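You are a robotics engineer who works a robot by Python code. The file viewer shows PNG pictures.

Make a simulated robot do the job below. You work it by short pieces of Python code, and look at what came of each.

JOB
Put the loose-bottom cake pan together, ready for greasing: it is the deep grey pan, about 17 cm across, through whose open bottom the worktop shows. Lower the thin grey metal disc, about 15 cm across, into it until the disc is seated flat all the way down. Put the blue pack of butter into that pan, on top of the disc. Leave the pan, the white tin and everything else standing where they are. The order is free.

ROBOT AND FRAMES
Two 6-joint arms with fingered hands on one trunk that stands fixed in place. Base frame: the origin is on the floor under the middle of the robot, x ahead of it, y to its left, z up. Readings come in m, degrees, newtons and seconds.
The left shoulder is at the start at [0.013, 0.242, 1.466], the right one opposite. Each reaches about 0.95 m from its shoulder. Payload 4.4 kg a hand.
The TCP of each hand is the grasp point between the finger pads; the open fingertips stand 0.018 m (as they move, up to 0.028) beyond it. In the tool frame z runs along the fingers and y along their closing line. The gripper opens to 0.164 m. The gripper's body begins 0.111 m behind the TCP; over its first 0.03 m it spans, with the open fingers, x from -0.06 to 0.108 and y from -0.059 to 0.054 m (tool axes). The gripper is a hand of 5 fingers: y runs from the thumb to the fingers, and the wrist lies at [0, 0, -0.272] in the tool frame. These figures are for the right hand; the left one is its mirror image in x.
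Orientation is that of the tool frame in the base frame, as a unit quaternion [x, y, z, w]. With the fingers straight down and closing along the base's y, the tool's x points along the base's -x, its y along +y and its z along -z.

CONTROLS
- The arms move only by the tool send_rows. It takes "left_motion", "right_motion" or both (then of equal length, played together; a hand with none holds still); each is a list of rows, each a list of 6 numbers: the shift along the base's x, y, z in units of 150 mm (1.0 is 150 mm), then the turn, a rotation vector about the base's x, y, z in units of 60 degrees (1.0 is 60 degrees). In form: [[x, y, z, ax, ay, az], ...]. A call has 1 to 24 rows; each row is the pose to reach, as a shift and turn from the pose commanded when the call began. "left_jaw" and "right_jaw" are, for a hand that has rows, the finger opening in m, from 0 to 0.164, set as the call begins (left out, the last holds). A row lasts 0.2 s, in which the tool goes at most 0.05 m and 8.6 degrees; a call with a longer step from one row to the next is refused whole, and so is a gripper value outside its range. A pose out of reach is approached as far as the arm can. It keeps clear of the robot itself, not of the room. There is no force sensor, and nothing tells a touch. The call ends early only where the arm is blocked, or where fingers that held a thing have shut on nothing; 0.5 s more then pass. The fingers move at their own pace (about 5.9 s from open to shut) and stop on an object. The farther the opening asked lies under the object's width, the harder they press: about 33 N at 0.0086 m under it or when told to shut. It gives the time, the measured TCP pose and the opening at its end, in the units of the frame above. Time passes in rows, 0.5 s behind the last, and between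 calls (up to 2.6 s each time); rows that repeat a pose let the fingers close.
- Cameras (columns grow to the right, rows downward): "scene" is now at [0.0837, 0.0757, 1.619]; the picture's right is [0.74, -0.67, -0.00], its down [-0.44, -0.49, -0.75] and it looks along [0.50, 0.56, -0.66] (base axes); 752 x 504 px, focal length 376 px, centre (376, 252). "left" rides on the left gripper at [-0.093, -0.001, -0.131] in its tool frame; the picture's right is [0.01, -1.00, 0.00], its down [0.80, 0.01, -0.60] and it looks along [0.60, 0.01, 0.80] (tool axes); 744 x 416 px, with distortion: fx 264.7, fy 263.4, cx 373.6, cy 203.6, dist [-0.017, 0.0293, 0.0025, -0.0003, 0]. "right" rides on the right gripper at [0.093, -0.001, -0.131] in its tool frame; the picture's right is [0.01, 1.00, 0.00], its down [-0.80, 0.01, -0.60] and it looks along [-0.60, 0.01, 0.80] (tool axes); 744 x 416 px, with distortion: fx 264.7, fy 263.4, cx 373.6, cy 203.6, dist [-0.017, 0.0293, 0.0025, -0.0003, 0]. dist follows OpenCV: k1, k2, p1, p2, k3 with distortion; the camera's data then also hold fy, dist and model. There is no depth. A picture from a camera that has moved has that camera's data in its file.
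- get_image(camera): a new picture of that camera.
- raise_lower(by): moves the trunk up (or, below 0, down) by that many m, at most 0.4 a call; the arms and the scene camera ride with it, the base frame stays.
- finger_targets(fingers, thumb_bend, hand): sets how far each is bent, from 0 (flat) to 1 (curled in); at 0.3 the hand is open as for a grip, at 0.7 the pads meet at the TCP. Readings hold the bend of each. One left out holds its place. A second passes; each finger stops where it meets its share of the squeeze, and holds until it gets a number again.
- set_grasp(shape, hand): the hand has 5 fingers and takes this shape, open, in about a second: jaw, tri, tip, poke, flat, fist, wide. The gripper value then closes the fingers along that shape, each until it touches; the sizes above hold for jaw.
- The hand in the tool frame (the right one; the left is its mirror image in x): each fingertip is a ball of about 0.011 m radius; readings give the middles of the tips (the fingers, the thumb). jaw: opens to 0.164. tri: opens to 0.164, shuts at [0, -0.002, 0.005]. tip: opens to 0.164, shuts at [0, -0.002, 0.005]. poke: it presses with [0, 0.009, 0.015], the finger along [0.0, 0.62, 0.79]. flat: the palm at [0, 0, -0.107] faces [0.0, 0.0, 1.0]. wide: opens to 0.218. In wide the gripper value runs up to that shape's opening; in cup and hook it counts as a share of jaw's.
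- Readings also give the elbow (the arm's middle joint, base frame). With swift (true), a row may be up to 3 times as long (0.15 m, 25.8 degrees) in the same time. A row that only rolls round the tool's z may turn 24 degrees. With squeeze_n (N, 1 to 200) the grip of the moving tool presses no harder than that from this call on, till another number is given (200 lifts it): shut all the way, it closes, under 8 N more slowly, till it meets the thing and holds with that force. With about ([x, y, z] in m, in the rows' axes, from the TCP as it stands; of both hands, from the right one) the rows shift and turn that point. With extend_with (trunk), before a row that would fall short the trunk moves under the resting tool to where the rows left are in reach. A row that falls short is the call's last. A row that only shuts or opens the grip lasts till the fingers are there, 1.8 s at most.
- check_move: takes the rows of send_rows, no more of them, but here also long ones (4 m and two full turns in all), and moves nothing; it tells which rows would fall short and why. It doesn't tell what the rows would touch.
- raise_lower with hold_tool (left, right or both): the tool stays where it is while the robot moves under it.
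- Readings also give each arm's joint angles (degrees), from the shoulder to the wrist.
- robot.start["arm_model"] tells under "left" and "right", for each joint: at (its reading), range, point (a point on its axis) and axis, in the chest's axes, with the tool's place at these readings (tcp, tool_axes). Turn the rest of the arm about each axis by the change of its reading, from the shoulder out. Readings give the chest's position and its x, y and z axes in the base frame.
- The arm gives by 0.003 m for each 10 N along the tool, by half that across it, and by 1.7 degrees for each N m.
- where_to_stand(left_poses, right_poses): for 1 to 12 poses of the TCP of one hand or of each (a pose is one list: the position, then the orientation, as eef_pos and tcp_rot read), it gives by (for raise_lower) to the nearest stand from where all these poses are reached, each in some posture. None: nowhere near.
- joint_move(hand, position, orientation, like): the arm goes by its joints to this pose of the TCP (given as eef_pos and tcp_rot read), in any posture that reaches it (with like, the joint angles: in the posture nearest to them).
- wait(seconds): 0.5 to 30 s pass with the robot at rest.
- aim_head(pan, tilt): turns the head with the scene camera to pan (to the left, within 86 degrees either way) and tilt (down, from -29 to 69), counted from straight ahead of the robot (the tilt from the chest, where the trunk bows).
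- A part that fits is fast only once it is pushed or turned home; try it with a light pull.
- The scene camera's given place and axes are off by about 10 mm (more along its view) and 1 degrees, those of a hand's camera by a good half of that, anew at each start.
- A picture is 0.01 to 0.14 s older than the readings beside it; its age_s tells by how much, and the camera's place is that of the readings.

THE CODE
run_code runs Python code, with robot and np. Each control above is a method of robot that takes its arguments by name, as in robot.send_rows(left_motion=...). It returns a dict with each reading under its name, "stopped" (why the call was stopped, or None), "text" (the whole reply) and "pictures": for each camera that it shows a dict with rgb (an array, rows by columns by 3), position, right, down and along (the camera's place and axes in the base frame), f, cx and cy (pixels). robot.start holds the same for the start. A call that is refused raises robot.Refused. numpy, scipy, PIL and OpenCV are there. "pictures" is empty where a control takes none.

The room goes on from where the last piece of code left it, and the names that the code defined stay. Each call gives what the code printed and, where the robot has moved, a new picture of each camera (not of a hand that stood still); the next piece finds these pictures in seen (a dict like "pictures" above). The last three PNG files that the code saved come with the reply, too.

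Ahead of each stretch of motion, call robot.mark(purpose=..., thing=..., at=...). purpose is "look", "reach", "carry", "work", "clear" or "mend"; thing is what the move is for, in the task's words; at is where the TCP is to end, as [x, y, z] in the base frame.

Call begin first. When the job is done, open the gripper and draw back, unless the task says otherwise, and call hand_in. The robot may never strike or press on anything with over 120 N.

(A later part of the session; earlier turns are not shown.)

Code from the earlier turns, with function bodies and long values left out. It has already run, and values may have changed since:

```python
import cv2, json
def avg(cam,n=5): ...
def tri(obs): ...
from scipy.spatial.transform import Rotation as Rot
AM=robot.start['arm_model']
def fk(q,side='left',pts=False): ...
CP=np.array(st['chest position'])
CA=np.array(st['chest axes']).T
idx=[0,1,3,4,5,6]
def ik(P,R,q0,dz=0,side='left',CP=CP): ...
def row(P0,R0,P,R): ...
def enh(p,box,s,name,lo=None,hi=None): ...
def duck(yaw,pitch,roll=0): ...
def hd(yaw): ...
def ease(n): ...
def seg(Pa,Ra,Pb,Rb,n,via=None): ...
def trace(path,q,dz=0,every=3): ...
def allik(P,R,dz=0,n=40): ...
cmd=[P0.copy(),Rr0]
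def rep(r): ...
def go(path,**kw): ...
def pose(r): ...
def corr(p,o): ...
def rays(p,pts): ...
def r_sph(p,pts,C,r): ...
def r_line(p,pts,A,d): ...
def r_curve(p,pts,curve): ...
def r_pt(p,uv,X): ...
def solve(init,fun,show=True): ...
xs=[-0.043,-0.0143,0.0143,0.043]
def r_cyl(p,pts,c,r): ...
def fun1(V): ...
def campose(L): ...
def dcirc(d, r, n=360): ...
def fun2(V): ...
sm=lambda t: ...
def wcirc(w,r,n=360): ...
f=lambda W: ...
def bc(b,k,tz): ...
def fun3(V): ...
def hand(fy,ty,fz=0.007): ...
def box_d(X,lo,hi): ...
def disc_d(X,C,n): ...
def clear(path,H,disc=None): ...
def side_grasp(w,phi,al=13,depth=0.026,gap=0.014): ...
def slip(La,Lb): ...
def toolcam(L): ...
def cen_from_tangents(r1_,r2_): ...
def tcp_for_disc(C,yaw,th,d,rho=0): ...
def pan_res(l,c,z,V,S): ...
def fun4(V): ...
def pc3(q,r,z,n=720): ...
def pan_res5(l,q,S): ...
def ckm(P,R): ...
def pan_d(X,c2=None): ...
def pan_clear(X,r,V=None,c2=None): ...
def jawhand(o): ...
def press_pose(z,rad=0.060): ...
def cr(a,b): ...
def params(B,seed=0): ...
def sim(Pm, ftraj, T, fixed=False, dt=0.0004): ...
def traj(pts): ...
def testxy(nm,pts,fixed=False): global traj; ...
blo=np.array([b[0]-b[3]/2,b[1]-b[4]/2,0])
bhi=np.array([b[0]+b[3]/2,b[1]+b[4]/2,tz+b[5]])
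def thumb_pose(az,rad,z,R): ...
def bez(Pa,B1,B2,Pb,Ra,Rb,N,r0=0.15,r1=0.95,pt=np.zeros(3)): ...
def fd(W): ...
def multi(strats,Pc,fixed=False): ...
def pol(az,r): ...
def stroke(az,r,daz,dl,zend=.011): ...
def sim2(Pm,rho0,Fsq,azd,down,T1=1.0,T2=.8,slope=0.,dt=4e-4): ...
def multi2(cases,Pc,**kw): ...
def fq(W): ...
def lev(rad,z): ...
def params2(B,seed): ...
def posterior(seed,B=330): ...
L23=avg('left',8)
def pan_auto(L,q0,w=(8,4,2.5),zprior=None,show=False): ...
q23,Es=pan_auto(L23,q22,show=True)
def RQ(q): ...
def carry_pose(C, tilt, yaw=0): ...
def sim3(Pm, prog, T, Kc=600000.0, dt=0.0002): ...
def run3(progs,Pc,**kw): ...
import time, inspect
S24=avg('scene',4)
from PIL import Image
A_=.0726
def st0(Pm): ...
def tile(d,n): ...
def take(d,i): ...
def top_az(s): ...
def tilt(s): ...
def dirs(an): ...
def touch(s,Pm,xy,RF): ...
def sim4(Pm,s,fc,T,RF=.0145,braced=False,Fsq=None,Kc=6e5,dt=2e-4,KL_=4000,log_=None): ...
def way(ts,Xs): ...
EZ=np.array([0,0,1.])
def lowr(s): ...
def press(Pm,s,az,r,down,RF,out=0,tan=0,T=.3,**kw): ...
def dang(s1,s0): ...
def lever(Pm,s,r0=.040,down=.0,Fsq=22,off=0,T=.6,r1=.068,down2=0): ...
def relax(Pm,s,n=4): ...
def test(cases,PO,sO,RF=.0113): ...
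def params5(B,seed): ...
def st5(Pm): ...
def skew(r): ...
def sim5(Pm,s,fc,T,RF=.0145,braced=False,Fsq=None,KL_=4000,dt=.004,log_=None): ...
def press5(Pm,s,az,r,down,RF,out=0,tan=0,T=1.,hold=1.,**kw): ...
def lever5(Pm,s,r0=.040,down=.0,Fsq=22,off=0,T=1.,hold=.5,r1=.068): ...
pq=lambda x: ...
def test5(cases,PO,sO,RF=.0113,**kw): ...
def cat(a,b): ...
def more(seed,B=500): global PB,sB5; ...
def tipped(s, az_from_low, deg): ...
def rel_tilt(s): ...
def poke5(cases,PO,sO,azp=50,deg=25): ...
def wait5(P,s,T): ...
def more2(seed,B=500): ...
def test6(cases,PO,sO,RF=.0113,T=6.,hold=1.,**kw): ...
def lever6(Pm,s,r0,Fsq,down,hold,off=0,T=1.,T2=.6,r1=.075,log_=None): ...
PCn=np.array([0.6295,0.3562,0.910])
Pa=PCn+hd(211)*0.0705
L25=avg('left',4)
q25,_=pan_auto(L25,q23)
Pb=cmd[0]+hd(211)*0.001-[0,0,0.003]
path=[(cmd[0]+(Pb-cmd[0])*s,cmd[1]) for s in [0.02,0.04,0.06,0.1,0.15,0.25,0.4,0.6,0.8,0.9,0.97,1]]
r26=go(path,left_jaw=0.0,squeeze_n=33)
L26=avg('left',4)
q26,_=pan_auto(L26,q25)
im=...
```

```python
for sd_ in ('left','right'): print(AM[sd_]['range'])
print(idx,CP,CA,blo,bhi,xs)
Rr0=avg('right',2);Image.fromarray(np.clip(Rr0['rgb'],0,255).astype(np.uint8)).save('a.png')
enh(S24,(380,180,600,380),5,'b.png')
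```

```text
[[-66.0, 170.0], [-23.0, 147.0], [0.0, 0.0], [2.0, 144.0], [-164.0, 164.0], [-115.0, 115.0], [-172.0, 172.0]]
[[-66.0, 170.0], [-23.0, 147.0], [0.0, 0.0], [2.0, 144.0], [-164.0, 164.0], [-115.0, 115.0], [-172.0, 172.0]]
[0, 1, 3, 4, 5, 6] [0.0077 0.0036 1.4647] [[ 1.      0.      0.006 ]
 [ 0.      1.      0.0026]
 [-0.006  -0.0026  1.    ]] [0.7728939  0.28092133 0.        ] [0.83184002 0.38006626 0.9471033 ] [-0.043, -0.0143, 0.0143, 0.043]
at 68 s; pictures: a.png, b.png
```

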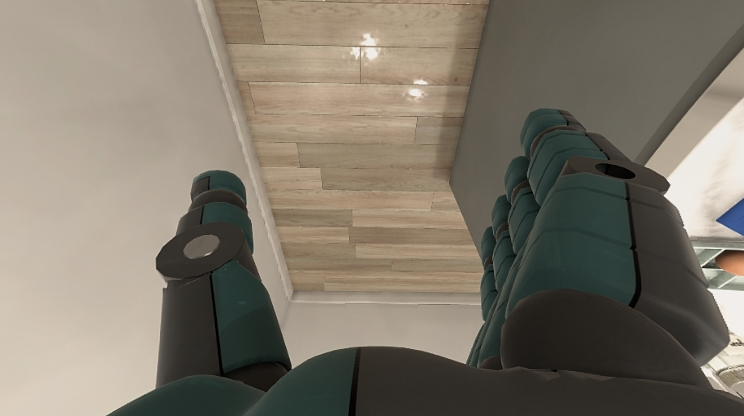

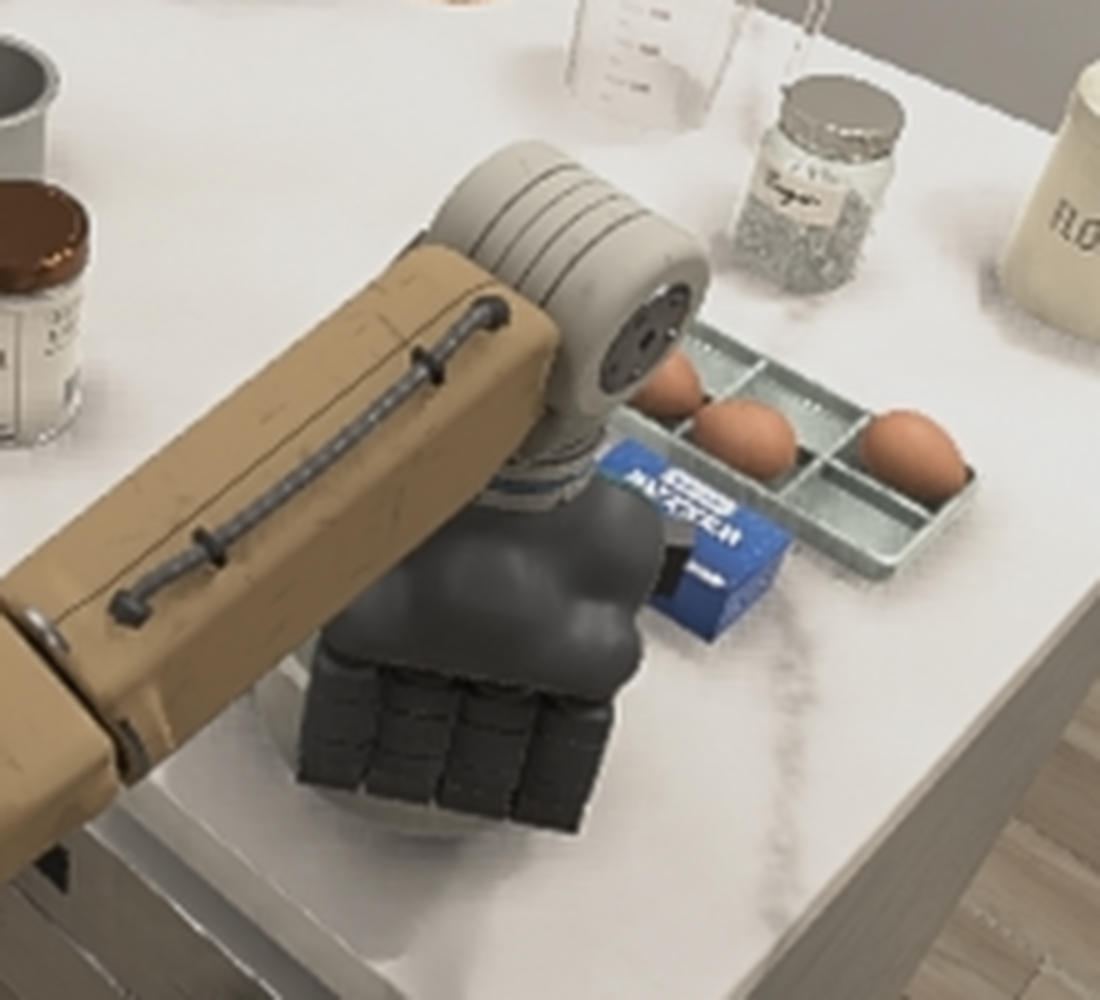

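```python
from scipy.optimize import differential_evolution, minimize
from scipy.spatial.distance import cdist
PCn=np.array([0.6302,0.3563,0.910]);PL0=np.array([0.5680,0.3180,0.9745]);RL0=cmd[1];DC0=PCn+hd(211)*.005+[0,0,.026];DN0=hd(31)*np.sin(.358)+EZ*np.cos(.358)
def rhand(o,fy=None):
    H=jawhand(o) if fy is None else hand(fy,-0.0145-o/2);X,r=H['body'];H['body']=(X*[-1,1,1],r);return H
def allsp(H): return np.concatenate([v[0] for v in H.values()]),np.concatenate([v[1] for v in H.values()])
HLx,HLr=allsp(hand(.013,-.009));HLx,HLr=np.r_[HLx[:-11:3],HLx[-11:]],np.r_[HLr[:-11:3],HLr[-11:]]
def tipT(phi,beta,sh=(0,0)):
    pv=PCn+hd(phi)*.077;Rw=Rot.from_rotvec(hd(phi+90)*np.radians(beta));return (lambda X:pv+[sh[0],sh[1],0]+Rw.apply(X-pv)),Rw
def pan_loc(Xl):
    rho=np.hypot(Xl[:,0],Xl[:,1]);z=Xl[:,2];b=lambda r0,r1,z0,z1:np.hypot(np.maximum(np.maximum(r0-rho,rho-r1),0),np.maximum(np.maximum(z0-z,z-z1),0))
    return np.minimum(np.minimum(b(.074,.0785,0,.075),b(.0745,.086,.0715,.0755)),b(.0635,.077,0,.004))
SHR=np.array([0.013,-0.242,1.466])
def evalp(x,azL=211,sand=True,show=False):
    phi,beta,sx,sy,yaw,pit,rol,u,v,o=x;T,Rw=tipT(phi,beta,(sx,sy));Rz=Rot.from_rotvec([0,0,np.radians(azL-211)])
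    PL,RL=T(PCn+Rz.apply(PL0-PCn)),Rw*Rz*RL0;XL=PL+RL.apply(HLx);pc=T(PCn);ax=Rw.apply(EZ);n=Rw.apply(DN0);vv=Rw.apply(hd(121));uu=np.cross(vv,n)
    ball=T(DC0)+u*uu+v*vv-n*.015;RR=duck(yaw,pit,rol);M={}
    for nm,b,oo in [('in',ball-ax*.005,o+.016),('touch',ball,o),('up',ball+ax*.012,o-.012 if sand else o)]:
        H=rhand(oo);P=b-RR.apply([0,-.0145-oo/2,.003])
        for k,(X,r) in H.items():
            W=P+RR.apply(X);d=pan_loc(Rw.inv().apply(W-pc))-r
            if k=='fing' and sand and nm!='in':
                if nm=='touch': gapf=d.min();jf=d.argmin();cf=Rw.inv().apply(W[jf]-pc)
            else: M[nm+k+'pan']=d.min()
            if nm=='in': M[k+'table']=(W[:,2]-r).min()-.910;M[k+'butter']=(box_d(W,blo,bhi)-r).min()-.005
            M[nm+k+'left']=(cdist(W,XL)-r[:,None]-HLr).min()-.015
        if nm=='touch': Pt=P
    wr=Pt+RR.apply([0,0,-.272]);hz=np.linalg.norm((wr-SHR)[:2]);dz=wr[2]+np.sqrt(max(.70**2-hz**2,1e-4))-SHR[2]-10*max(hz-.70,0)
    if show: print(np.round(x,3),'\n  ',{k:round(v*1e3) for k,v in sorted(M.items(),key=lambda a:a[1])[:7]},'dz %.3f'%dz,'wr',wr.round(3),'ball',Rw.inv().apply(ball-pc).round(3),(('gap %.4f'%gapf,jf//28,jf%28,cf.round(3)) if sand else ''));return PL,RL,Pt,RR,dz
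    c=-min(M.values())+max(-.13-dz,0)*.2+.05*np.hypot(sx,sy)
    if sand: c+=abs(gapf)+.002*max(jf%28-8,0)
    return c
bnds=[(40,140),(15,27),(-.015,.015),(-.015,.015),(40,110),(-5,45),(-60,70),(.015,.04),(-.035,.01),(.05,.14)]
t0=time.time();res={}
for azL,sand in [(211,True),(211,False)]:
    r_=differential_evolution(evalp,bnds,args=(azL,sand),maxiter=70,popsize=10,seed=1,polish=False,tol=1e-4);res[azL,sand]=r_.x;print(azL,sand,round(r_.fun,4),time.time()-t0);evalp(r_.x,azL,sand,True)
```

```text
211 True -0.0095 13.410703897476196
[71.825 26.999 -0.006 -0.002 52.053 -3.17  27.637  0.02  -0.029  0.077] 
   {'upfingleft': 10, 'thumbtable': 10, 'bodytable': 10, 'upthumbpan': 10, 'infingpan': 12, 'inthumbpan': 15, 'touchthumbpan': 15} dz -0.121 wr [0.499 0.112 0.987] ball [ 0.022 -0.021  0.005] ('gap 0.0002', np.int64(2), np.int64(0), array([ 0.035, -0.084,  0.086]))
211 False -0.0085 28.902586698532104
[70.635 27.    -0.004 -0.005 50.124 -4.794 22.343  0.031 -0.031  0.094] 
   {'thumbtable': 9, 'upthumbpan': 9, 'upfingleft': 10, 'bodytable': 11, 'touchfingleft': 12, 'touchthumbpan': 12, 'inthumbpan': 13} dz -0.130 wr [0.501 0.114 0.982] ball [ 0.032 -0.017  0.001]
at 68 s; pictures: none, as the robot has not moved
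```

```python
qL=np.array(r26['left_joint angles']);qR=np.array(r26['right_joint angles'])
for b in (22,25):
    bn=list(bnds);bn[1]=(b-.01,b);bn[4]=(35,80);bn[5]=(-12,20);bn[6]=(0,55);bn[0]=(45,110)
    r_=differential_evolution(evalp,bn,args=(211,True),maxiter=90,popsize=10,seed=2,polish=False,tol=1e-4);res[b]=r_.x
    PL,RL,Pt,RR,dz=evalp(r_.x,211,True,True)
    for d in (-.08,-.1,-.12,-.15): print('   ',d,'R',ik(Pt,RR,qR,d,'right'),'L',ik(PL,RL,qL,d),'L0',ik(PL0,RL0,qL,d))
    print(robot.where_to_stand(left_poses=[[*PL,*RL.as_quat()],[*PL0,*RL0.as_quat()]],right_poses=[[*Pt,*RR.as_quat()]]*2)['text'][:300])
```

```text
[80.592 21.991 -0.002  0.001 55.565  0.638 21.832  0.023 -0.033  0.068] 
   {'upthumbpan': 4, 'thumbtable': 4, 'upfingleft': 5, 'infingpan': 8, 'touchfingleft': 9, 'touchthumbpan': 10, 'inthumbpan': 10} dz -0.129 wr [0.516 0.106 0.997] ball [ 0.027 -0.022  0.004] ('gap -0.0000', np.int64(2), np.int64(5), array([ 0.034, -0.081,  0.087]))
    -0.08 R (array([  54.5,  -22.4,    0. ,   10. ,  132.8,  -31.3, -124.4]), np.float64(0.0263)) L (array([  37.5,   36. ,    0. ,   69.8,   55. , -109.5, -138.3]), np.float64(0.0)) L0 (array([  33.5,   20.4,    0. ,   83.4,   19.9, -113.6, -137.8]), np.float64(0.0))
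    -0.1 R (array([  55.9,  -22.3,    0. ,   10. ,  132.7,  -31.3, -123.3]), np.float64(0.0166)) L (array([  38.6,   37. ,    0. ,   71.1,   56.3, -111.3, -136.7]), np.float64(0.0)) L0 (array([  34.5,   21.5,    0. ,   84.5,   21.5, -115. , -137.1]), np.float64(0.0052))
    -0.12 R (array([  57.4,  -22.3,    0. ,   10. ,  132.6,  -31.3, -122. ]), np.float64(0.0073)) L (array([  39.7,   38. ,    0. ,   72.2,   57.7, -113.1, -135.1]), np.float64(0.0)) L0 (array([  35.2,   22.9,    0. ,   85. ,   23.8, -115. , -136.4]), np.float64(0.017))
    -0.15 R (array([  50.8,  -23. ,    0. ,   25.1,  112.9,  -27. , -104.2]), np.float64(0.001)) L (array([  41.3,   39.6,    0. ,   73.7,   60.2, -115. , -132.9]), np.float64(0.003)) L0 (array([  36.2,   25.4,    0. ,   86.1,   27.8, -115. , -135.2]), np.float64(0.0337))
by: None
[67.853 24.997 -0.001  0.001 52.428 -1.443 30.001  0.019 -0.028  0.075] 
   {'upthumbpan': 8, 'thumbtable': 8, 'upfingleft': 8, 'bodytable': 9, 'infingpan': 10, 'inthumbpan': 13, 'touchthumbpan': 13} dz -0.129 wr [0.506 0.112 0.99 ] ball [ 0.021 -0.02   0.005] ('gap 0.0000', np.int64(2), np.int64(1), array([ 0.035, -0.081,  0.087]))
    -0.08 R (array([  53.7,  -23. ,    0. ,    9.8,  140.2,  -31.7, -123.4]), np.float64(0.0268)) L (array([  45.4,   35. ,    0. ,   56.1,   52.6, -112.8, -143.2]), np.float64(0.0)) L0 (array([  33.5,   20.4,    0. ,   83.4,   19.9, -113.6, -137.8]), np.float64(0.0))
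    -0.1 R (array([  55.2,  -23. ,    0. ,    9.7,  140.5,  -31.7, -122.6]), np.float64(0.0171)) L (array([  46.3,   35.8,    0. ,   57.6,   53.8, -114.7, -141.6]), np.float64(0.0)) L0 (array([  34.5,   21.5,    0. ,   84.5,   21.5, -115. , -137.1]), np.float64(0.0052))
    -0.12 R (array([  56.7,  -23. ,    0. ,    9.6,  140.9,  -31.6, -121.8]), np.float64(0.0076)) L (array([  46.8,   36.9,    0. ,   58.5,   55.5, -115. , -140.5]), np.float64(0.009)) L0 (array([  35.2,   22.9,    0. ,   85. ,   23.8, -115. , -136.4]), np.float64(0.017))
    -0.15 R (array([  54.4,  -23. ,    0. ,   17.4,  131.6,  -28.7, -112.9]), np.float64(0.0057)) L (array([  47. ,   38.7,    0. ,   61. ,   58.8, -115. , -138.2]), np.float64(0.0239)) L0 (array([  36.2,   25.4,    0. ,   86.1,   27.8, -115. , -135.2]), np.float64(0.0337))
by: None
at 68 s; pictures: scene
```

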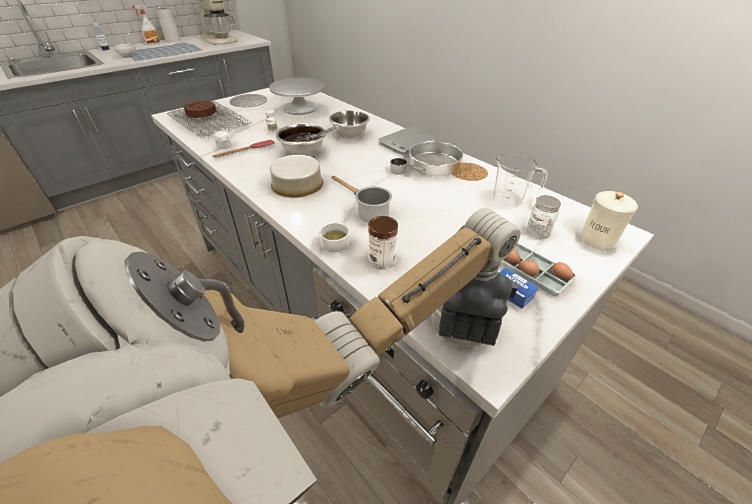

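```python
for sd_ in ('left','right'):
    T_,R_,P_=fk(np.zeros(7),sd_,True);print(sd_,P_.round(4),T_.round(4),R_.round(3))
    for i in idx:
        q=np.zeros(7);q[i]=10;print(i,(Rot.from_matrix(fk(q,sd_)[1]@R_.T).as_rotvec()/np.radians(10)).round(3))
```

```text
left [[ 0.0113  0.1666  0.0016]
 [ 0.0113  0.2385  0.0018]
 [ 0.0119  0.2388 -0.1043]
 [ 0.0442  0.2395 -0.3516]
 [ 0.014   0.2397 -0.4562]
 [ 0.0153  0.2403 -0.6782]
 [ 0.0156  0.2404 -0.7332]] [ 0.0168  0.2411 -0.9502] [[-0.     1.     0.006]
 [ 1.     0.     0.003]
 [ 0.003  0.006 -1.   ]]
0 [ 0.002 -0.955 -0.298]
1 [ 1.    -0.     0.006]
3 [-0.    -1.    -0.003]
4 [-0.006 -0.003  1.   ]
5 [ 0.    -1.    -0.003]
6 [-0.006 -0.003  1.   ]
right [[ 0.0113 -0.1743  0.0007]
 [ 0.0113 -0.2462  0.0006]
 [ 0.0119 -0.2459 -0.1055]
 [ 0.0442 -0.2453 -0.3529]
 [ 0.014  -0.245  -0.4575]
 [ 0.0153 -0.2444 -0.6795]
 [ 0.0157 -0.2442 -0.7345]] [ 0.017  -0.2436 -0.9515] [[-0.     1.     0.006]
 [ 1.    -0.     0.003]
 [ 0.003  0.006 -1.   ]]
0 [-0.002 -0.956  0.293]
1 [-1.    -0.    -0.006]
3 [-0.    -1.    -0.003]
4 [ 0.006  0.003 -1.   ]
5 [ 0.    -1.    -0.003]
6 [ 0.006  0.003 -1.   ]
at 68 s; pictures: none, as the robot has not moved
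```

```python
import math
def rod(a,t):
    K=np.array([[0,-a[2],a[1]],[a[2],0,-a[0]],[-a[1],a[0],0]]);return np.eye(3)+math.sin(t)*K+(1-math.cos(t))*K@K
def fastik(P,R,dz,side):
    # returns q2,q4,q6,reach slack ; mirrored to the left arm, upright chest
    mz=np.array([1,1 if side=='left' else -1,1]);z=R.apply(EZ)*mz;w=P*mz-.272*z-[0.0175,0.2423,1.4659+dz];d=np.linalg.norm(w)
    l1,l2=math.hypot(.031,.3536),math.hypot(.031,.3264);sl=l1+l2-d;d2=min(d,l1+l2-1e-5);w=w/d*d2
    q4=math.acos((d2*d2-l1*l1-l2*l2)/(2*l1*l2))+math.atan(.031/.3536)+math.atan(.031/.3264);R4=rod((0,-1,0),q4);w0=np.array([.031,0,-.3536])+R4@[-.031,0,-.3264]
    a1=np.array([0,-.9555,-.2955]);s=(a1@w)/w0[2];q2=math.asin(np.clip(s,-1,1))+math.atan2(.2955,.9555);R2=rod((1,0,0),q2);w1=R2@w0
    p1,p2=w1-a1*(a1@w1),w-a1*(a1@w);q1=math.atan2(a1@np.cross(p1,p2),p1@p2);fa=rod(a1,q1)@R2@R4@[0,0,-1]
    return math.degrees(q2),math.degrees(q4),math.degrees(math.acos(np.clip(fa@z,-1,1))),sl
print(fastik(PL0,RL0,0,'left'),fastik(np.array(r26['right_eef_pos']),Rot.from_quat(r26['right_tcp_rot']),0,'right'),fastik(Pt,RR,-.15,'right'))
def lgrip(azL,lean,side):
    Rz=Rot.from_rotvec([0,0,np.radians(azL-211)]);Rl=Rot.from_rotvec(hd(301)*np.radians(lean))*Rot.from_rotvec(hd(211)*np.radians(side))
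    return PCn+Rz.apply(PL0-PCn),Rz*Rl*RL0
def evalq(x,show=False):
    phi,beta,sx,sy,yaw,pit,rol,u,v,o,dz,azL,lean,side=x;T,Rw=tipT(phi,beta,(sx,sy));P0_,R0_=lgrip(azL,lean,side)
    PL,RL=T(P0_),Rw*R0_;XL=PL+RL.apply(HLx);pc=T(PCn);ax=Rw.apply(EZ);n=Rw.apply(DN0);vv=Rw.apply(hd(121));uu=np.cross(vv,n)
    ball=T(DC0)+u*uu+v*vv-n*.015;RR=duck(yaw,pit,rol);M={};Rm=RR.as_matrix();Wm=Rw.as_matrix()
    for nm,b,oo in [('in',ball-ax*.005,o+.016),('touch',ball,o),('up',ball+ax*.012,o-.012)]:
        H=rhand(oo);P=b-Rm@[0,-.0145-oo/2,.003]
        for k,(X,r) in H.items():
            W=P+X@Rm.T;d=pan_loc((W-pc)@Wm)-r
            if k=='fing' and nm!='in':
                if nm=='touch': gapf=d.min();jf=d.argmin();cf=(W[jf]-pc)@Wm
            else: M[nm+k+'pan']=d.min()
            if nm=='in': M[k+'table']=(box_d(W,[.495,.16,0],[2,2,.91])-r).min();M[k+'butter']=(box_d(W,blo,bhi)-r).min()-.005
            M[nm+k+'left']=(cdist(W,XL)-r[:,None]-HLr).min()-.02
        if nm=='touch': Pt=P
    a=fastik(Pt,RR,dz,'right');b=fastik(PL,RL,dz,'left');c0=fastik(P0_,R0_,dz,'left');a2=fastik(Pt-.07*hd(yaw),RR,dz,'right')
    if show: print(np.round(x,3),'\n  ',{k:round(v*1e3) for k,v in sorted(M.items(),key=lambda a:a[1])[:7]},'ball',((ball-pc)@Wm).round(3),'gap %.4f'%gapf,int(jf//28),int(jf%28),cf.round(3),'\n   R',np.round(a,3),np.round(a2,3),'L',np.round(b,3),'L0',np.round(c0,3));return PL,RL,Pt,RR,dz
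    pen=max(-21-a[0],0)+max(-21-a2[0],0)+max(.012-a[3],0)*1e3+max(b[2]-112,0)+max(.012-b[3],0)*1e3+max(c0[2]-112,0)*W0+max(15-a[2],0)*.3
    return -min(M.values())+pen*1e-3+.05*np.hypot(sx,sy)+abs(gapf)+.002*max(jf%28-8,0)+abs(lean)*2e-5+abs(side)*2e-5+abs(azL-211)*2e-5
bq=[(45,130),(20,26),(-.02,.02),(-.02,.02),(40,95),(-12,20),(-10,55),(.015,.04),(-.035,.01),(.05,.11),(-.35,-.05),(210.9,211),(0,.01),(0,.01)]
t0=time.time()
for W0,nm,bb in [(0,'asis',bq),(1,'lean',bq[:12]+[(0,22),(0,.01)])]:
    r_=differential_evolution(evalq,bb,maxiter=90,popsize=8,seed=2,polish=False,tol=1e-4,recombination=.9);res[nm]=r_.x;print(nm,r_.fun,time.time()-t0);evalq(r_.x,True)
```

```text
(17.135769283303816, 72.31205449998286, 101.63177679914119, np.float64(0.0969850423838724)) (14.523969538180024, 45.473579538559065, 104.68635377635091, np.float64(0.03162006244454485)) (-22.365892560361015, 11.056375834499526, 29.215980848279386, np.float64(-0.0036472088744397))
asis -0.008195709891814472 18.73045063018799
[107.133  25.998  -0.01   -0.001  69.646  -2.549  18.964   0.032  -0.027
   0.077  -0.28  210.983   0.001   0.007] 
   {'upthumbpan': 9, 'thumbtable': 9, 'upbodyleft': 9, 'infingpan': 11, 'touchthumbpan': 14, 'inthumbpan': 14, 'touchbodyleft': 15} ball [ 0.031 -0.013  0.001] gap 0.0000 2 1 [ 0.061 -0.065  0.086] 
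   R [-17.957  32.648  39.195   0.013] [-17.461  60.16   48.3     0.063] L [ 52.075  87.724 112.005   0.149] L0 [ 28.551  84.232 133.351   0.137]
lean -0.0031179607496120607 36.43265080451965
[ 81.798  25.994  -0.019  -0.02   62.101  -3.897  19.159   0.019  -0.03
   0.072  -0.168 210.978  21.963   0.005] 
   {'upthumbpan': 8, 'thumbtable': 8, 'upfingleft': 8, 'upbodyleft': 8, 'infingpan': 10, 'touchthumbpan': 13, 'touchfingleft': 13} ball [ 0.022 -0.021  0.005] gap -0.0000 2 3 [ 0.027 -0.084  0.087] 
   R [-20.42   32.145  35.996   0.012] [-21.128  60.576  43.777   0.064] L [ 42.521 101.149 106.237   0.203] L0 [ 15.679 105.966 114.698   0.223]
at 68 s; pictures: none, as the robot has not moved
```

```python
def fastik(P,R,dz,side):
    mz=np.array([1,1 if side=='left' else -1,1]);z=R.as_matrix()[:,2]*mz;W=P*mz-.272*z-[0.019,0.2358,1.4861+dz];q1=.8
    l1,l2=math.hypot(.031,.3536),math.hypot(.031,.3264);a1=np.array([0,-.9555,-.2955])
    for _ in range(3):
        w=W-rod(a1,q1)@[0,.0063,-.0203];d=np.linalg.norm(w);sl=l1+l2-d;d2=min(d,l1+l2-1e-5);w=w/d*d2
        q4=math.acos((d2*d2-l1*l1-l2*l2)/(2*l1*l2))+math.atan(.031/.3536)+math.atan(.031/.3264);R4=rod((0,-1,0),q4);w0=np.array([.031,0,-.3536])+R4@[-.031,0,-.3264]
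        s=(a1@w)/w0[2];q2=math.asin(max(-1,min(s,1)))+math.atan2(.2955,.9555);R2=rod((1,0,0),q2);w1=R2@w0
        p1,p2=w1-a1*(a1@w1),w-a1*(a1@w);q1=math.atan2(a1@cr(p1,p2),p1@p2)
    fa=rod(a1,q1)@R2@R4@[0,0,-1]
    return math.degrees(q2),math.degrees(q4),math.degrees(math.acos(np.clip(fa@z,-1,1))),sl
print(np.round([fastik(PL0,RL0,0,'left'),fastik(np.array(r26['right_eef_pos']),Rot.from_quat(r26['right_tcp_rot']),0,'right'),fastik(Pt,RR,-.15,'right')],3))
t0=time.time()
for W0,nm,bb in [(0,'asis',bq),(1,'lean',bq[:12]+[(0,22),(0,.01)])]:
    r_=differential_evolution(evalq,bb,maxiter=80,popsize=8,seed=2,polish=False,tol=1e-4,recombination=.9);res[nm]=r_.x;print(nm,r_.fun,time.time()-t0);evalq(r_.x,True)
```

```text
[[ 17.161  75.519 102.554   0.107]
 [ 14.384  54.163 108.067   0.049]
 [-24.067  26.397  25.499   0.007]]
asis -0.008755386039305205 22.340205669403076
[113.504  26.     -0.001   0.     76.576  -0.781  10.604   0.036  -0.024
   0.076  -0.322 210.923   0.002   0.001] 
   {'upthumbpan': 9, 'thumbtable': 9, 'upfingleft': 10, 'infingpan': 11, 'upbodyleft': 12, 'touchthumbpan': 14, 'inthumbpan': 15} ball [ 0.032 -0.009 -0.001] gap -0.0000 1 0 [ 0.081 -0.051  0.08 ] 
   R [-16.338  32.799  46.184   0.013] [-14.299  57.032  54.57    0.056] L [ 56.123  92.164 111.221   0.166] L0 [ 31.05   87.89  137.956   0.15 ]
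lean -0.004968587475655999 42.10665488243103
[ 78.919  25.989  -0.019  -0.02   62.778  -4.136  22.391   0.017  -0.026
   0.073  -0.15  210.949  21.676   0.005] 
   {'thumbtable': 8, 'upthumbpan': 8, 'upbodyleft': 9, 'infingpan': 9, 'upfingleft': 9, 'bodytable': 11, 'touchthumbpan': 13} ball [ 0.018 -0.02   0.006] gap -0.0001 2 3 [ 0.027 -0.084  0.087] 
   R [-20.912  31.94   37.921   0.012] [-21.087  58.963  44.89    0.06 ] L [ 41.906 101.36  106.147   0.204] L0 [ 14.828 107.378 113.174   0.23 ]
at 68 s; pictures: none, as the robot has not moved
```

```python
print(ik(PL0,RL0,qL,0),ik(np.array(r26['right_eef_pos']),Rot.from_quat(r26['right_tcp_rot']),qR,0,'right'),AM['right']['at'],AM['right']['point'],AM['right']['tcp'])
t0=time.time();W0=1
for nm,bb in [('lean2',bq[:12]+[(0,20),(-25,25)]),('free',bq[:11]+[(120,211),(-10,20),(-25,25)])]:
    r_=differential_evolution(evalq,bb,maxiter=100,popsize=8,seed=3,polish=False,tol=1e-4,recombination=.9);res[nm]=r_.x;print(nm,r_.fun,time.time()-t0);evalq(r_.x,True)
```

```text
(array([  30.1,   17.2,    0. ,   75.5,   15.8, -102.5, -140.8]), np.float64(0.0)) (array([  55.2,   14.3,    0. ,   54.1,   16.3, -108. ,  -82.5]), np.float64(0.0)) [53.54, 14.67, 0.0, 58.11, 16.74, -109.96, -81.98] [[0.0113, -0.1743, 0.0007], [0.0283, -0.2437, 0.0089], [0.1139, -0.2577, -0.0522], [0.3318, -0.2831, -0.1709], [0.4402, -0.2767, -0.1618], [0.6459, -0.2478, -0.0837], [0.6465, -0.2476, -0.1387]] [0.6488, -0.2469, -0.3557]
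lean2 -0.008744229900332853 25.455939054489136
[ 91.907  25.997  -0.      0.     68.999   0.376  24.871   0.032  -0.026
   0.077  -0.265 210.923   0.855  21.818] 
   {'thumbtable': 9, 'upthumbpan': 9, 'infingpan': 10, 'touchthumbpan': 15, 'inthumbpan': 15, 'bodytable': 18, 'upbodyleft': 22} ball [ 0.03  -0.012  0.001] gap 0.0000 2 1 [ 0.06  -0.065  0.086] 
   R [-18.471  32.745  38.592   0.013] [-17.832  59.426  48.224   0.061] L [59.023 82.62  93.262  0.131] L0 [ 43.983  97.766 110.467   0.189]
free -0.008798974855079404 49.404322385787964
[ 76.92   25.98    0.      0.     68.26   -2.945  26.127   0.017  -0.016
   0.083  -0.311 210.782   0.166  23.562] 
   {'thumbtable': 9, 'upthumbpan': 9, 'bodytable': 12, 'infingpan': 12, 'upfingleft': 14, 'inthumbpan': 15, 'touchthumbpan': 15} ball [ 0.013 -0.011  0.006] gap 0.0000 1 0 [ 0.06  -0.072  0.084] 
   R [-20.597  47.223  39.22    0.035] [-20.052  68.355  49.304   0.085] L [ 56.555  72.116 105.616   0.096] L0 [ 47.428  96.736 111.835   0.184]
at 68 s; pictures: none, as the robot has not moved
```

```python
CP=np.array([0.0125,0.0045,1.4605]);ik.__defaults__=(0,'left',CP)
src=inspect.getsource(fastik).replace('[0.019,0.2358,1.4861+dz]','[0.0238,0.2358,1.482+dz]');exec(src)
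t0=time.time()
for W0,nm,bb in [(1,'a',bq[:11]+[(150,172),(0,8),(0,30)]),(0,'b',bq[:11]+[(150,172),(0,5),(0,.01)])]:
    r_=differential_evolution(evalq,bb,maxiter=90,popsize=8,seed=3,polish=False,tol=1e-4,recombination=.9);res[nm]=r_.x;print(nm,r_.fun,time.time()-t0);PL,RL,Pt,RR,dz=evalq(r_.x,True)
    print(ik(*lgrip(*r_.x[11:]),qL,dz*W0),ik(PL,RL,qL,dz),ik(Pt,RR,qR,dz,'right'))
```

```text
a -0.007984214045960761 22.28206515312195
[ 80.409  25.986   0.     -0.003  68.225  -0.468  16.61    0.021  -0.02
   0.078  -0.208 170.879   7.505  12.712] 
   {'upthumbpan': 9, 'thumbtable': 9, 'infingpan': 10, 'inthumbpan': 15, 'touchthumbpan': 15, 'bodytable': 24, 'upfingleft': 24} ball [ 0.019 -0.012  0.005] gap -0.0000 1 2 [ 0.051 -0.073  0.086] 
   R [-20.237  32.453  38.294   0.013] [-19.917  59.178  47.588   0.061] L [ 52.845  64.801 106.875   0.075] L0 [ 45.107  91.157 111.295   0.162]
(array([  34. ,   45. ,    0. ,   91.2,   61.6, -111.4, -167.4]), np.float64(0.0)) (array([  35.2,   53.9,    0. ,   71.5,   89.6, -104.9, -172. ]), np.float64(0.0205)) (array([ 54.3, -20.2,   0. ,  32.6,  92.5, -38.3, -83.8]), np.float64(0.0))
b -0.008354278411534855 44.689841747283936
[100.697  25.993  -0.      0.001  76.559   0.211   9.008   0.029  -0.021
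   0.077  -0.336 171.525   2.374   0.006] 
   {'thumbtable': 9, 'upthumbpan': 9, 'infingpan': 10, 'upfingleft': 12, 'touchthumbpan': 15, 'inthumbpan': 15, 'touchfingleft': 18} ball [ 0.026 -0.009  0.002] gap 0.0000 1 2 [ 0.063 -0.061  0.087] 
   R [-17.466  41.494  46.964   0.025] [-15.347  62.233  56.056   0.068] L [ 61.099  82.583 110.932   0.131] L0 [ 41.631  91.092 134.17    0.162]
(array([  22.9,   24.7,    0. ,   86.1,   25.7, -101.4, -172. ]), np.float64(0.0418)) (array([  42.9,   61. ,    0. ,   82.7,   87.6, -111. , -163.3]), np.float64(0.0)) (array([ 63.2, -17.4,   0. ,  41.6,  80.1, -47. , -67. ]), np.float64(0.0))
at 68 s; pictures: none, as the robot has not moved
```

```python
def params7(B,seed):
    g=np.random.default_rng(seed);P=params5(B,seed);P['K']=10**g.uniform(5.5,6.5,B);P['imp']=g.choice([5.,10.,30.],B);P['tau']=g.choice([.008,.01],B)
    P['h']=g.choice([.003,.004,.005,.006,.008],B);P['t']=g.choice([.0015,.003,.004],B)
    th=.355;A=A_;k=np.sqrt(P['R']**2-A*A);cp=1-np.maximum(P['h']-P['t']*.9,0)/(A*np.sin(th));P['rl']=np.hypot(A*cp*np.cos(th)-k*np.sin(th),A*np.sqrt(1-cp**2))+P['t']*.35;return P
P7=params7(60,3);s7=wait5(P7,st5(P7),2.);print(pq(tilt(s7)))
def poke7(cases,PO,sO,azp=55,deg=26):
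    n_=len(PO['h']);C=np.repeat(np.array(cases),n_,0);Pm=tile(PO,len(cases));s0=tile(sO,len(cases));lg=[]
    s1,Rw=tipped(s0,azp,deg);lo=top_az(s0)+np.pi;v_=Rw.apply(dirs(lo+np.pi/2));u_=np.cross(v_,s1['m']);ax=s1['Rp'][:,:,2]
    X=s1['c']+u_*C[:,:1]+v_*C[:,1:2]-s1['m']*(.0145+Pm['t']/2+.0005)[:,None];Y=X+(ax+Rw.apply(dirs(lo))*C[:,3:4]+v_*C[:,4:5])*C[:,2:3];Z=X-ax*.005;Z2=Z-dirs(lo+np.radians(37))*.08
    s2,i=sim5(Pm,s1,way([0,1,1.5,2.5,3.5,9],[X,Y,Y,Z,Z2,Z2]),4,braced=True,log_=lg)
    Rt=s1['Rp'].transpose(0,2,1);ris={}
    for a in (211,195,180):
        xy=dirs(lo+np.radians(a-31))*.06;Zs=[]
        for _,c,m,*_r in lg:
            cl=(Rt@(c-s1['pp'])[...,None])[...,0];ml=(Rt@m[...,None])[...,0];Zs.append(touch(dict(c=cl,m=ml),Pm,xy,.0145)[:,2])
        if a==211: z0=Zs[0]
        ris[a]=(np.max(Zs,0)-z0)*1e3
    for j,k in enumerate(cases):
        sl=slice(j*n_,(j+1)*n_);print(k,'ok %.2f'%s2['done'][sl].mean(),'F',pq(i['F'][sl])[2:],'rise',{a:pq(v[sl])[2:].tolist() for a,v in ris.items()})
poke7([(u,v,L_,0,-.45) for u,v in [(.02,-.02),(.03,-.025),(.04,-.02),(.04,-.03),(.03,-.01)] for L_ in (.010,.015)],P7,s7)
```

```text
[19.  20.2 20.7 21.1 21.4]
(0.02, -0.02, 0.01, 0, -0.45) ok 0.88 F [10.2 22.7 79.1] rise {211: [0.0, 0.7, 3.2], 195: [-0.9, -0.4, 1.3], 180: [-3.2, -2.9, -1.7]}
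(0.02, -0.02, 0.015, 0, -0.45) ok 0.82 F [14.3 27.9 80.5] rise {211: [0.0, 1.0, 4.8], 195: [-0.8, -0.3, 2.3], 180: [-3.2, -2.8, -1.1]}
(0.03, -0.025, 0.01, 0, -0.45) ok 0.73 F [16.8 75.4 81. ] rise {211: [0.0, 0.1, 1.5], 195: [-0.9, -0.8, 0.3], 180: [-3.2, -3.1, -2.4]}
(0.03, -0.025, 0.015, 0, -0.45) ok 0.88 F [12.5 24.4 78.1] rise {211: [0.0, 0.1, 2.9], 195: [-0.9, -0.8, 0.4], 180: [-3.2, -3.1, -2.8]}
(0.04, -0.02, 0.01, 0, -0.45) ok 0.88 F [13.9 20.5 44.9] rise {211: [0.0, 0.0, 0.7], 195: [-0.9, -0.8, 0.2], 180: [-3.2, -3.1, -2.5]}
(0.04, -0.02, 0.015, 0, -0.45) ok 0.97 F [12.  22.3 36.3] rise {211: [0.0, 0.0, 0.6], 195: [-0.9, -0.8, -0.4], 180: [-3.2, -3.1, -2.9]}
(0.04, -0.03, 0.01, 0, -0.45) ok 0.63 F [20.1 82.2 90.4] rise {211: [0.0, 0.0, 2.8], 195: [-0.9, -0.8, 0.4], 180: [-3.2, -3.1, -2.4]}
(0.04, -0.03, 0.015, 0, -0.45) ok 0.88 F [12.8 23.4 86.1] rise {211: [0.0, 0.0, 1.4], 195: [-0.9, -0.8, -0.3], 180: [-3.2, -3.1, -2.9]}
(0.03, -0.01, 0.01, 0, -0.45) ok 0.97 F [ 9.1 21.1 26. ] rise {211: [0.0, 0.0, 0.8], 195: [-0.9, -0.8, -0.3], 180: [-3.2, -3.1, -2.4]}
(0.03, -0.01, 0.015, 0, -0.45) ok 0.98 F [10.4 23.2 31.5] rise {211: [0.0, 0.0, 0.8], 195: [-0.9, -0.8, -0.0], 180: [-3.2, -3.0, -2.3]}
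at 68 s; pictures: none, as the robot has not moved
```

```python
def rh2(fy,ty):
    H=hand(fy,ty);X,r=H['body'];H['body']=(X*[-1,1,1],r);return H
def evalr(x,show=False,TR=None,LP=None):
    phi,beta,yaw,pit,rol,u,v,o,dz,azL,lean,side=x;T,Rw=tipT(phi,beta) if TR is None else TR;P0_,R0_=lgrip(azL,lean,side)
    PL,RL=(T(P0_),Rw*R0_) if LP is None else LP;XL=PL+RL.apply(HLx);pc=T(PCn);n=Rw.apply(DN0);vv=Rw.apply(hd(121));uu=np.cross(vv,n)
    ball=T(DC0)+u*uu+v*vv-n*.015;RR=duck(yaw,pit,rol);M={};Rm=RR.as_matrix();Wm=Rw.as_matrix();fy,ty=.0113+o/2,-.0145-o/2;P=ball-Rm@[0,ty,.003]
    for nm,f_,t_,dy in [('in',fy+.008,ty-.008,.003),('touch',fy,ty,0),('up',fy,ty+.016,0)]:
        for k,(X,r) in rh2(f_,t_).items():
            W=P+(X+[0,dy,0])@Rm.T;d=pan_loc((W-pc)@Wm)-r
            if k=='fing' and nm!='in':
                if nm=='touch': gapf=d.min();jf=d.argmin();cf=(W[jf]-pc)@Wm;df=d.reshape(4,28).min(1)
            else: M[nm+k+'pan']=d.min()
            if nm=='in': M[k+'table']=(box_d(W,[.495,.16,0],[2,2,.91])-r).min();M[k+'butter']=(box_d(W,blo,bhi)-r).min()-.005
            M[nm+k+'left']=(cdist(W,XL)-r[:,None]-HLr).min()-.025
    a=fastik(P,RR,dz,'right');b=fastik(PL,RL,dz,'left');c0=fastik(P0_,R0_,dz,'left');a2=fastik(P-.07*hd(yaw),RR,dz,'right')
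    if show: print(np.round(x,3),'\n  ',{k:round(v*1e3) for k,v in sorted(M.items(),key=lambda a:a[1])[:8]},'ball',((ball-pc)@Wm).round(3),'gaps',df.round(4),int(jf%28),cf.round(3),'\n   R',np.round(a,3),np.round(a2,3),'L',np.round(b,3),'L0',np.round(c0,3));return PL,RL,P,RR,dz
    pen=max(-19.5-a[0],0)+max(-19.5-a2[0],0)+max(.018-a[3],0)*1e3+max(b[2]-110,0)+max(.012-b[3],0)*1e3+max(c0[2]-110,0)
    return -min(M.values())+pen*1e-3+abs(gapf)+.001*(max(jf%28-8,0)+max(3-jf%28,0))+abs(side)*1e-4
br=[(60,110),(25.9,26),(55,85),(-10,10),(0,40),(.028,.04),(-.02,-.005),(.05,.11),(-.32,-.18),(186,192),(0,6),(10,28)]
r_=differential_evolution(evalr,br,maxiter=130,popsize=8,seed=3,polish=False,tol=1e-4,recombination=.9);xr=r_.x;print(r_.fun);PL,RL,Pt,RR,dz=evalr(xr,True)
P0_,R0_=lgrip(*xr[9:]);print(ik(P0_,R0_,qL,0),ik(P0_,R0_,qL,dz),ik(PL,RL,qL,dz),ik(Pt,RR,qR,dz,'right'),Pt,sep='\n')
print(robot.where_to_stand(left_poses=[[*PL,*RL.as_quat()],[*P0_,*R0_.as_quat()]],right_poses=[[*Pt,*RR.as_quat()]]*2)['text'][:300])
```

```text
-0.007568112967239121
[ 86.774  25.991  68.732   1.534  30.13    0.028  -0.018   0.081  -0.265
 191.65    5.996  19.588] 
   {'infingpan': 10, 'thumbtable': 10, 'upthumbpan': 11, 'inthumbpan': 14, 'touchthumbpan': 15, 'bodytable': 15, 'touchbodyleft': 32, 'upbodyleft': 32} ball [ 0.023 -0.007  0.002] gaps [0.0307 0.0066 0.0005 0.013 ] 3 [ 0.059 -0.069  0.087] 
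   R [-19.494  36.853  38.345   0.018] [-19.006  61.8    48.822   0.067] L [59.402 76.871 98.694  0.111] L0 [ 48.475  96.716 109.998   0.184]
(array([  19.6,   30.7,    0. ,   81.8,   47.3,  -88.3, -161.7]), np.float64(0.0))
(array([  36.2,   48.3,    0. ,   96.7,   69. , -110.1, -139.5]), np.float64(0.0))
(array([  33.9,   59.3,    0. ,   77. ,   99.7,  -98.7, -149.7]), np.float64(0.0))
(array([ 58.1, -19.5,   0. ,  37. ,  82.2, -38.4, -55.8]), np.float64(0.0))
[0.67855894 0.34713042 0.99549716]
by: None
at 68 s; pictures: scene
```

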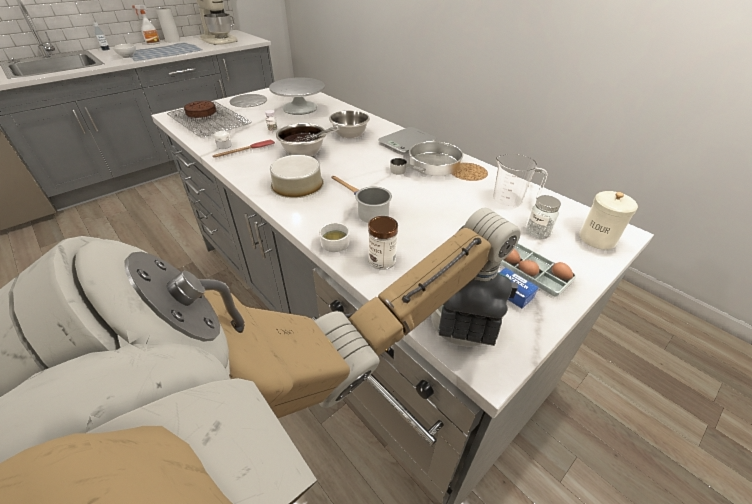

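```python
pq7=lambda P,R:[*map(float,P),*map(float,R.as_quat())]
def wts(**k):
    r=robot.where_to_stand(**{a+'_poses':[pq7(*p_) for p_ in v] for a,v in k.items()});return r['text'].split('\n')[0]
print('L',wts(left=[(PL,RL)]),'L0',wts(left=[(P0_,R0_)]),'R',wts(right=[(Pt,RR)]))
for d in [(0,-.02,0),(0,-.04,0),(0,-.06,0),(0,-.1,0),(0,0,.15),(0,0,.265),(0,-.03,.265),(0,0,.35)]: print(d,wts(right=[(Pt+d,RR)]))
Pr0,Rr0_=np.array(r26['right_eef_pos']),Rot.from_quat(r26['right_tcp_rot'])
for d in [(0,0,0),(0,0,.265),(-.04,-.12,.3)]: print(robot.check_move(right_motion=[row(Pr0,Rr0_,Pt+d,RR)])['text'].split('\ntime')[0][:600])
```

```text
L by: -0.3 L0 by: -0.1 R by: None
(0, -0.02, 0) by: None
(0, -0.04, 0) by: None
(0, -0.06, 0) by: None
(0, -0.1, 0) by: -0.5
(0, 0, 0.15) by: None
(0, 0, 0.265) by: None
(0, -0.03, 0.265) by: -0.4
(0, 0, 0.35) by: None
right hand would fall short: row 1 (row 1: the arm is stretched; short by 0.197 m and 33.0 degrees; no clear posture reaches the last pose from here; with extend_with the robot looks for a place from which the rows are in reach)
right fingertips at the last pose, as now bent (base frame): [[0.689, 0.353, 1.099], [0.713, 0.343, 1.084], [0.735, 0.334, 1.07], [0.758, 0.324, 1.056], [0.633, 0.366, 0.914]]
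right hand would fall short: row 1 (row 1: the arm would meet the robot's body; short by 0.105 m and 17.0 degrees; no clear posture reaches the last pose from here; with extend_with the robot looks for a place from which the rows are in reach)
right fingertips at the last pose, as now bent (base frame): [[0.689, 0.353, 1.364], [0.713, 0.343, 1.349], [0.735, 0.334, 1.335], [0.758, 0.324, 1.321], [0.633, 0.366, 1.179]]
right hand would fall short: row 1 (row 1: the arm would meet the robot's body; short by 0.043 m and 9.0 degrees; the last pose is in reach with the trunk moved by -0.2 m; with extend_with the robot looks for a place from which the rows are in reach)
right fingertips at the last pose, as now bent (base frame): [[0.649, 0.233, 1.399], [0.673, 0.223, 1.384], [0.695, 0.214, 1.37], [0.718, 0.204, 1.356], [0.593, 0.246, 1.214]]
at 68 s; pictures: scene
```

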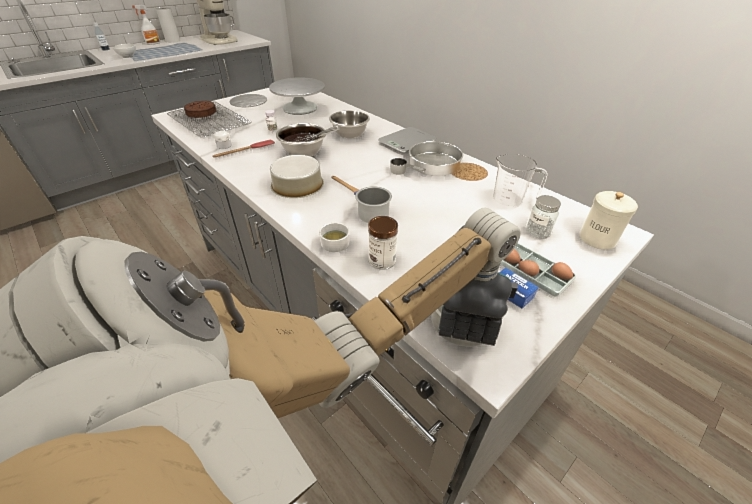

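```python
print(wts(left=[(PL,RL)],right=[(Pt,RR)]),wts(left=[(PL+[-.1,.2,.1],RL)],right=[(Pt,RR)]))
def ck2(Lp,Rp,n=400): return robot.check_move(left_motion=[row(*cmd,*Lp)],right_motion=[row(Pr0,Rr0_,*Rp)])['text'].split('fingertips at')[0][:n].replace('\n',' | ')
for dzz in (.2,.265,.33):
    for lo_ in ([0,0,0],[-.1,.2,0]):
        t_=robot.check_move(left_motion=[row(*cmd,PL+lo_+EZ*dzz,RL)],right_motion=[row(Pr0,Rr0_,Pt+EZ*dzz,RR)])['text'];print(dzz,lo_,[l_[:200] for l_ in t_.split('\ntime')[0].split('\n') if 'fingertips' not in l_])
```

```text
by: None by: None
0.2 [0, 0, 0] ["right hand would fall short: row 1 (row 1: the arm would meet the robot's body; short by 0.103 m and 17.0 degrees; no clear posture reaches the last pose from here; with extend_with the robot looks fo"]
0.2 [-0.1, 0.2, 0] ['left hand would fall short: row 1 (row 1: joint 6 at its end (1 is at the shoulder); short by 0.053 m and 7.0 degrees; another posture of the arm reaches the last pose; with extend_with the robot look', "right hand would fall short: row 1 (row 1: the arm would meet the robot's body; short by 0.103 m and 17.0 degrees; no clear posture reaches the last pose from here; with extend_with the robot looks fo"]
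0.265 [0, 0, 0] ["right hand would fall short: row 1 (row 1: the arm would meet the robot's body; short by 0.105 m and 17.0 degrees; no clear posture reaches the last pose from here; with extend_with the robot looks fo"]
0.265 [-0.1, 0.2, 0] ['left hand would fall short: row 1 (row 1: joint 6 at its end (1 is at the shoulder); short by 0.034 m and 4.0 degrees; another posture of the arm reaches the last pose; with extend_with the robot look', "right hand would fall short: row 1 (row 1: the arm would meet the robot's body; short by 0.105 m and 17.0 degrees; no clear posture reaches the last pose from here; with extend_with the robot looks fo"]
0.33 [0, 0, 0] ["right hand would fall short: row 1 (row 1: the arm would meet the robot's body; short by 0.102 m and 16.0 degrees; no clear posture reaches the last pose from here; with extend_with the robot looks fo"]
0.33 [-0.1, 0.2, 0] ['left hand would fall short: row 1 (row 1: joint 6 at its end (1 is at the shoulder); short by 0.01 m and 1.0 degrees; another posture of the arm reaches the last pose; with extend_with the robot looks', "right hand would fall short: row 1 (row 1: the arm would meet the robot's body; short by 0.102 m and 16.0 degrees; no clear posture reaches the last pose from here; with extend_with the robot looks fo"]
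at 68 s; pictures: scene
```

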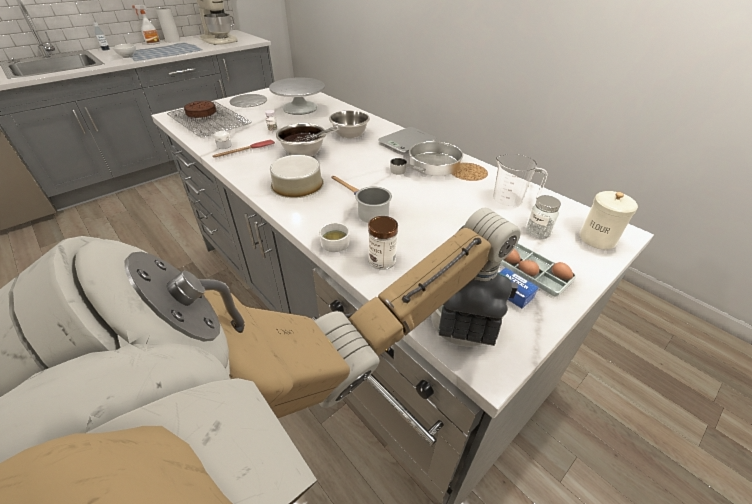

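```python
def ckr(P,R):
    t=robot.check_move(left_motion=[row(*cmd,PL+EZ*.265,RL)],right_motion=[row(Pr0,Rr0_,P,R)])['text'].split('\n')[0];return t.startswith('every'),t
for q1,q4 in [(45,30),(60,30),(75,30),(90,30),(60,55)]:
    lo_,hi_=-23,5
    for _ in range(6):
        q2=(lo_+hi_)/2;T_,R_,Pp=fk([q1,q2,0,q4,80,-40,-56],'right',True);ok_,t_=ckr(CP+CA@T_,Rot.from_matrix(CA@R_))
        if ok_: hi_=q2
        else: lo_=q2;tt=t_
    print(q1,q4,round(hi_,1),'wrist',(CP+CA@Pp[5]).round(3),tt[40:120])
```

```text
45 30 -11.2 wrist [ 0.563 -0.029  1.102] 1: the arm would meet the robot's body; short by 0.007 m and 2.0 degrees; the la
60 30 -11.2 wrist [0.622 0.015 1.245] 1: the arm would meet the robot's body; short by 0.005 m and 1.0 degrees; the la
75 30 -9.9 wrist [0.646 0.054 1.399] 1: the arm would meet the robot's body; short by 0.003 m and 0.0 degrees; the la
90 30 -7.7 wrist [0.636 0.076 1.561] 1: the arm would meet the robot's body; short by 0.003 m and 0.0 degrees; no cle
60 55 -11.2 wrist [0.614 0.017 1.386] 1: the arm would meet the robot's body; short by 0.005 m and 1.0 degrees; the la
at 68 s; pictures: scene
```

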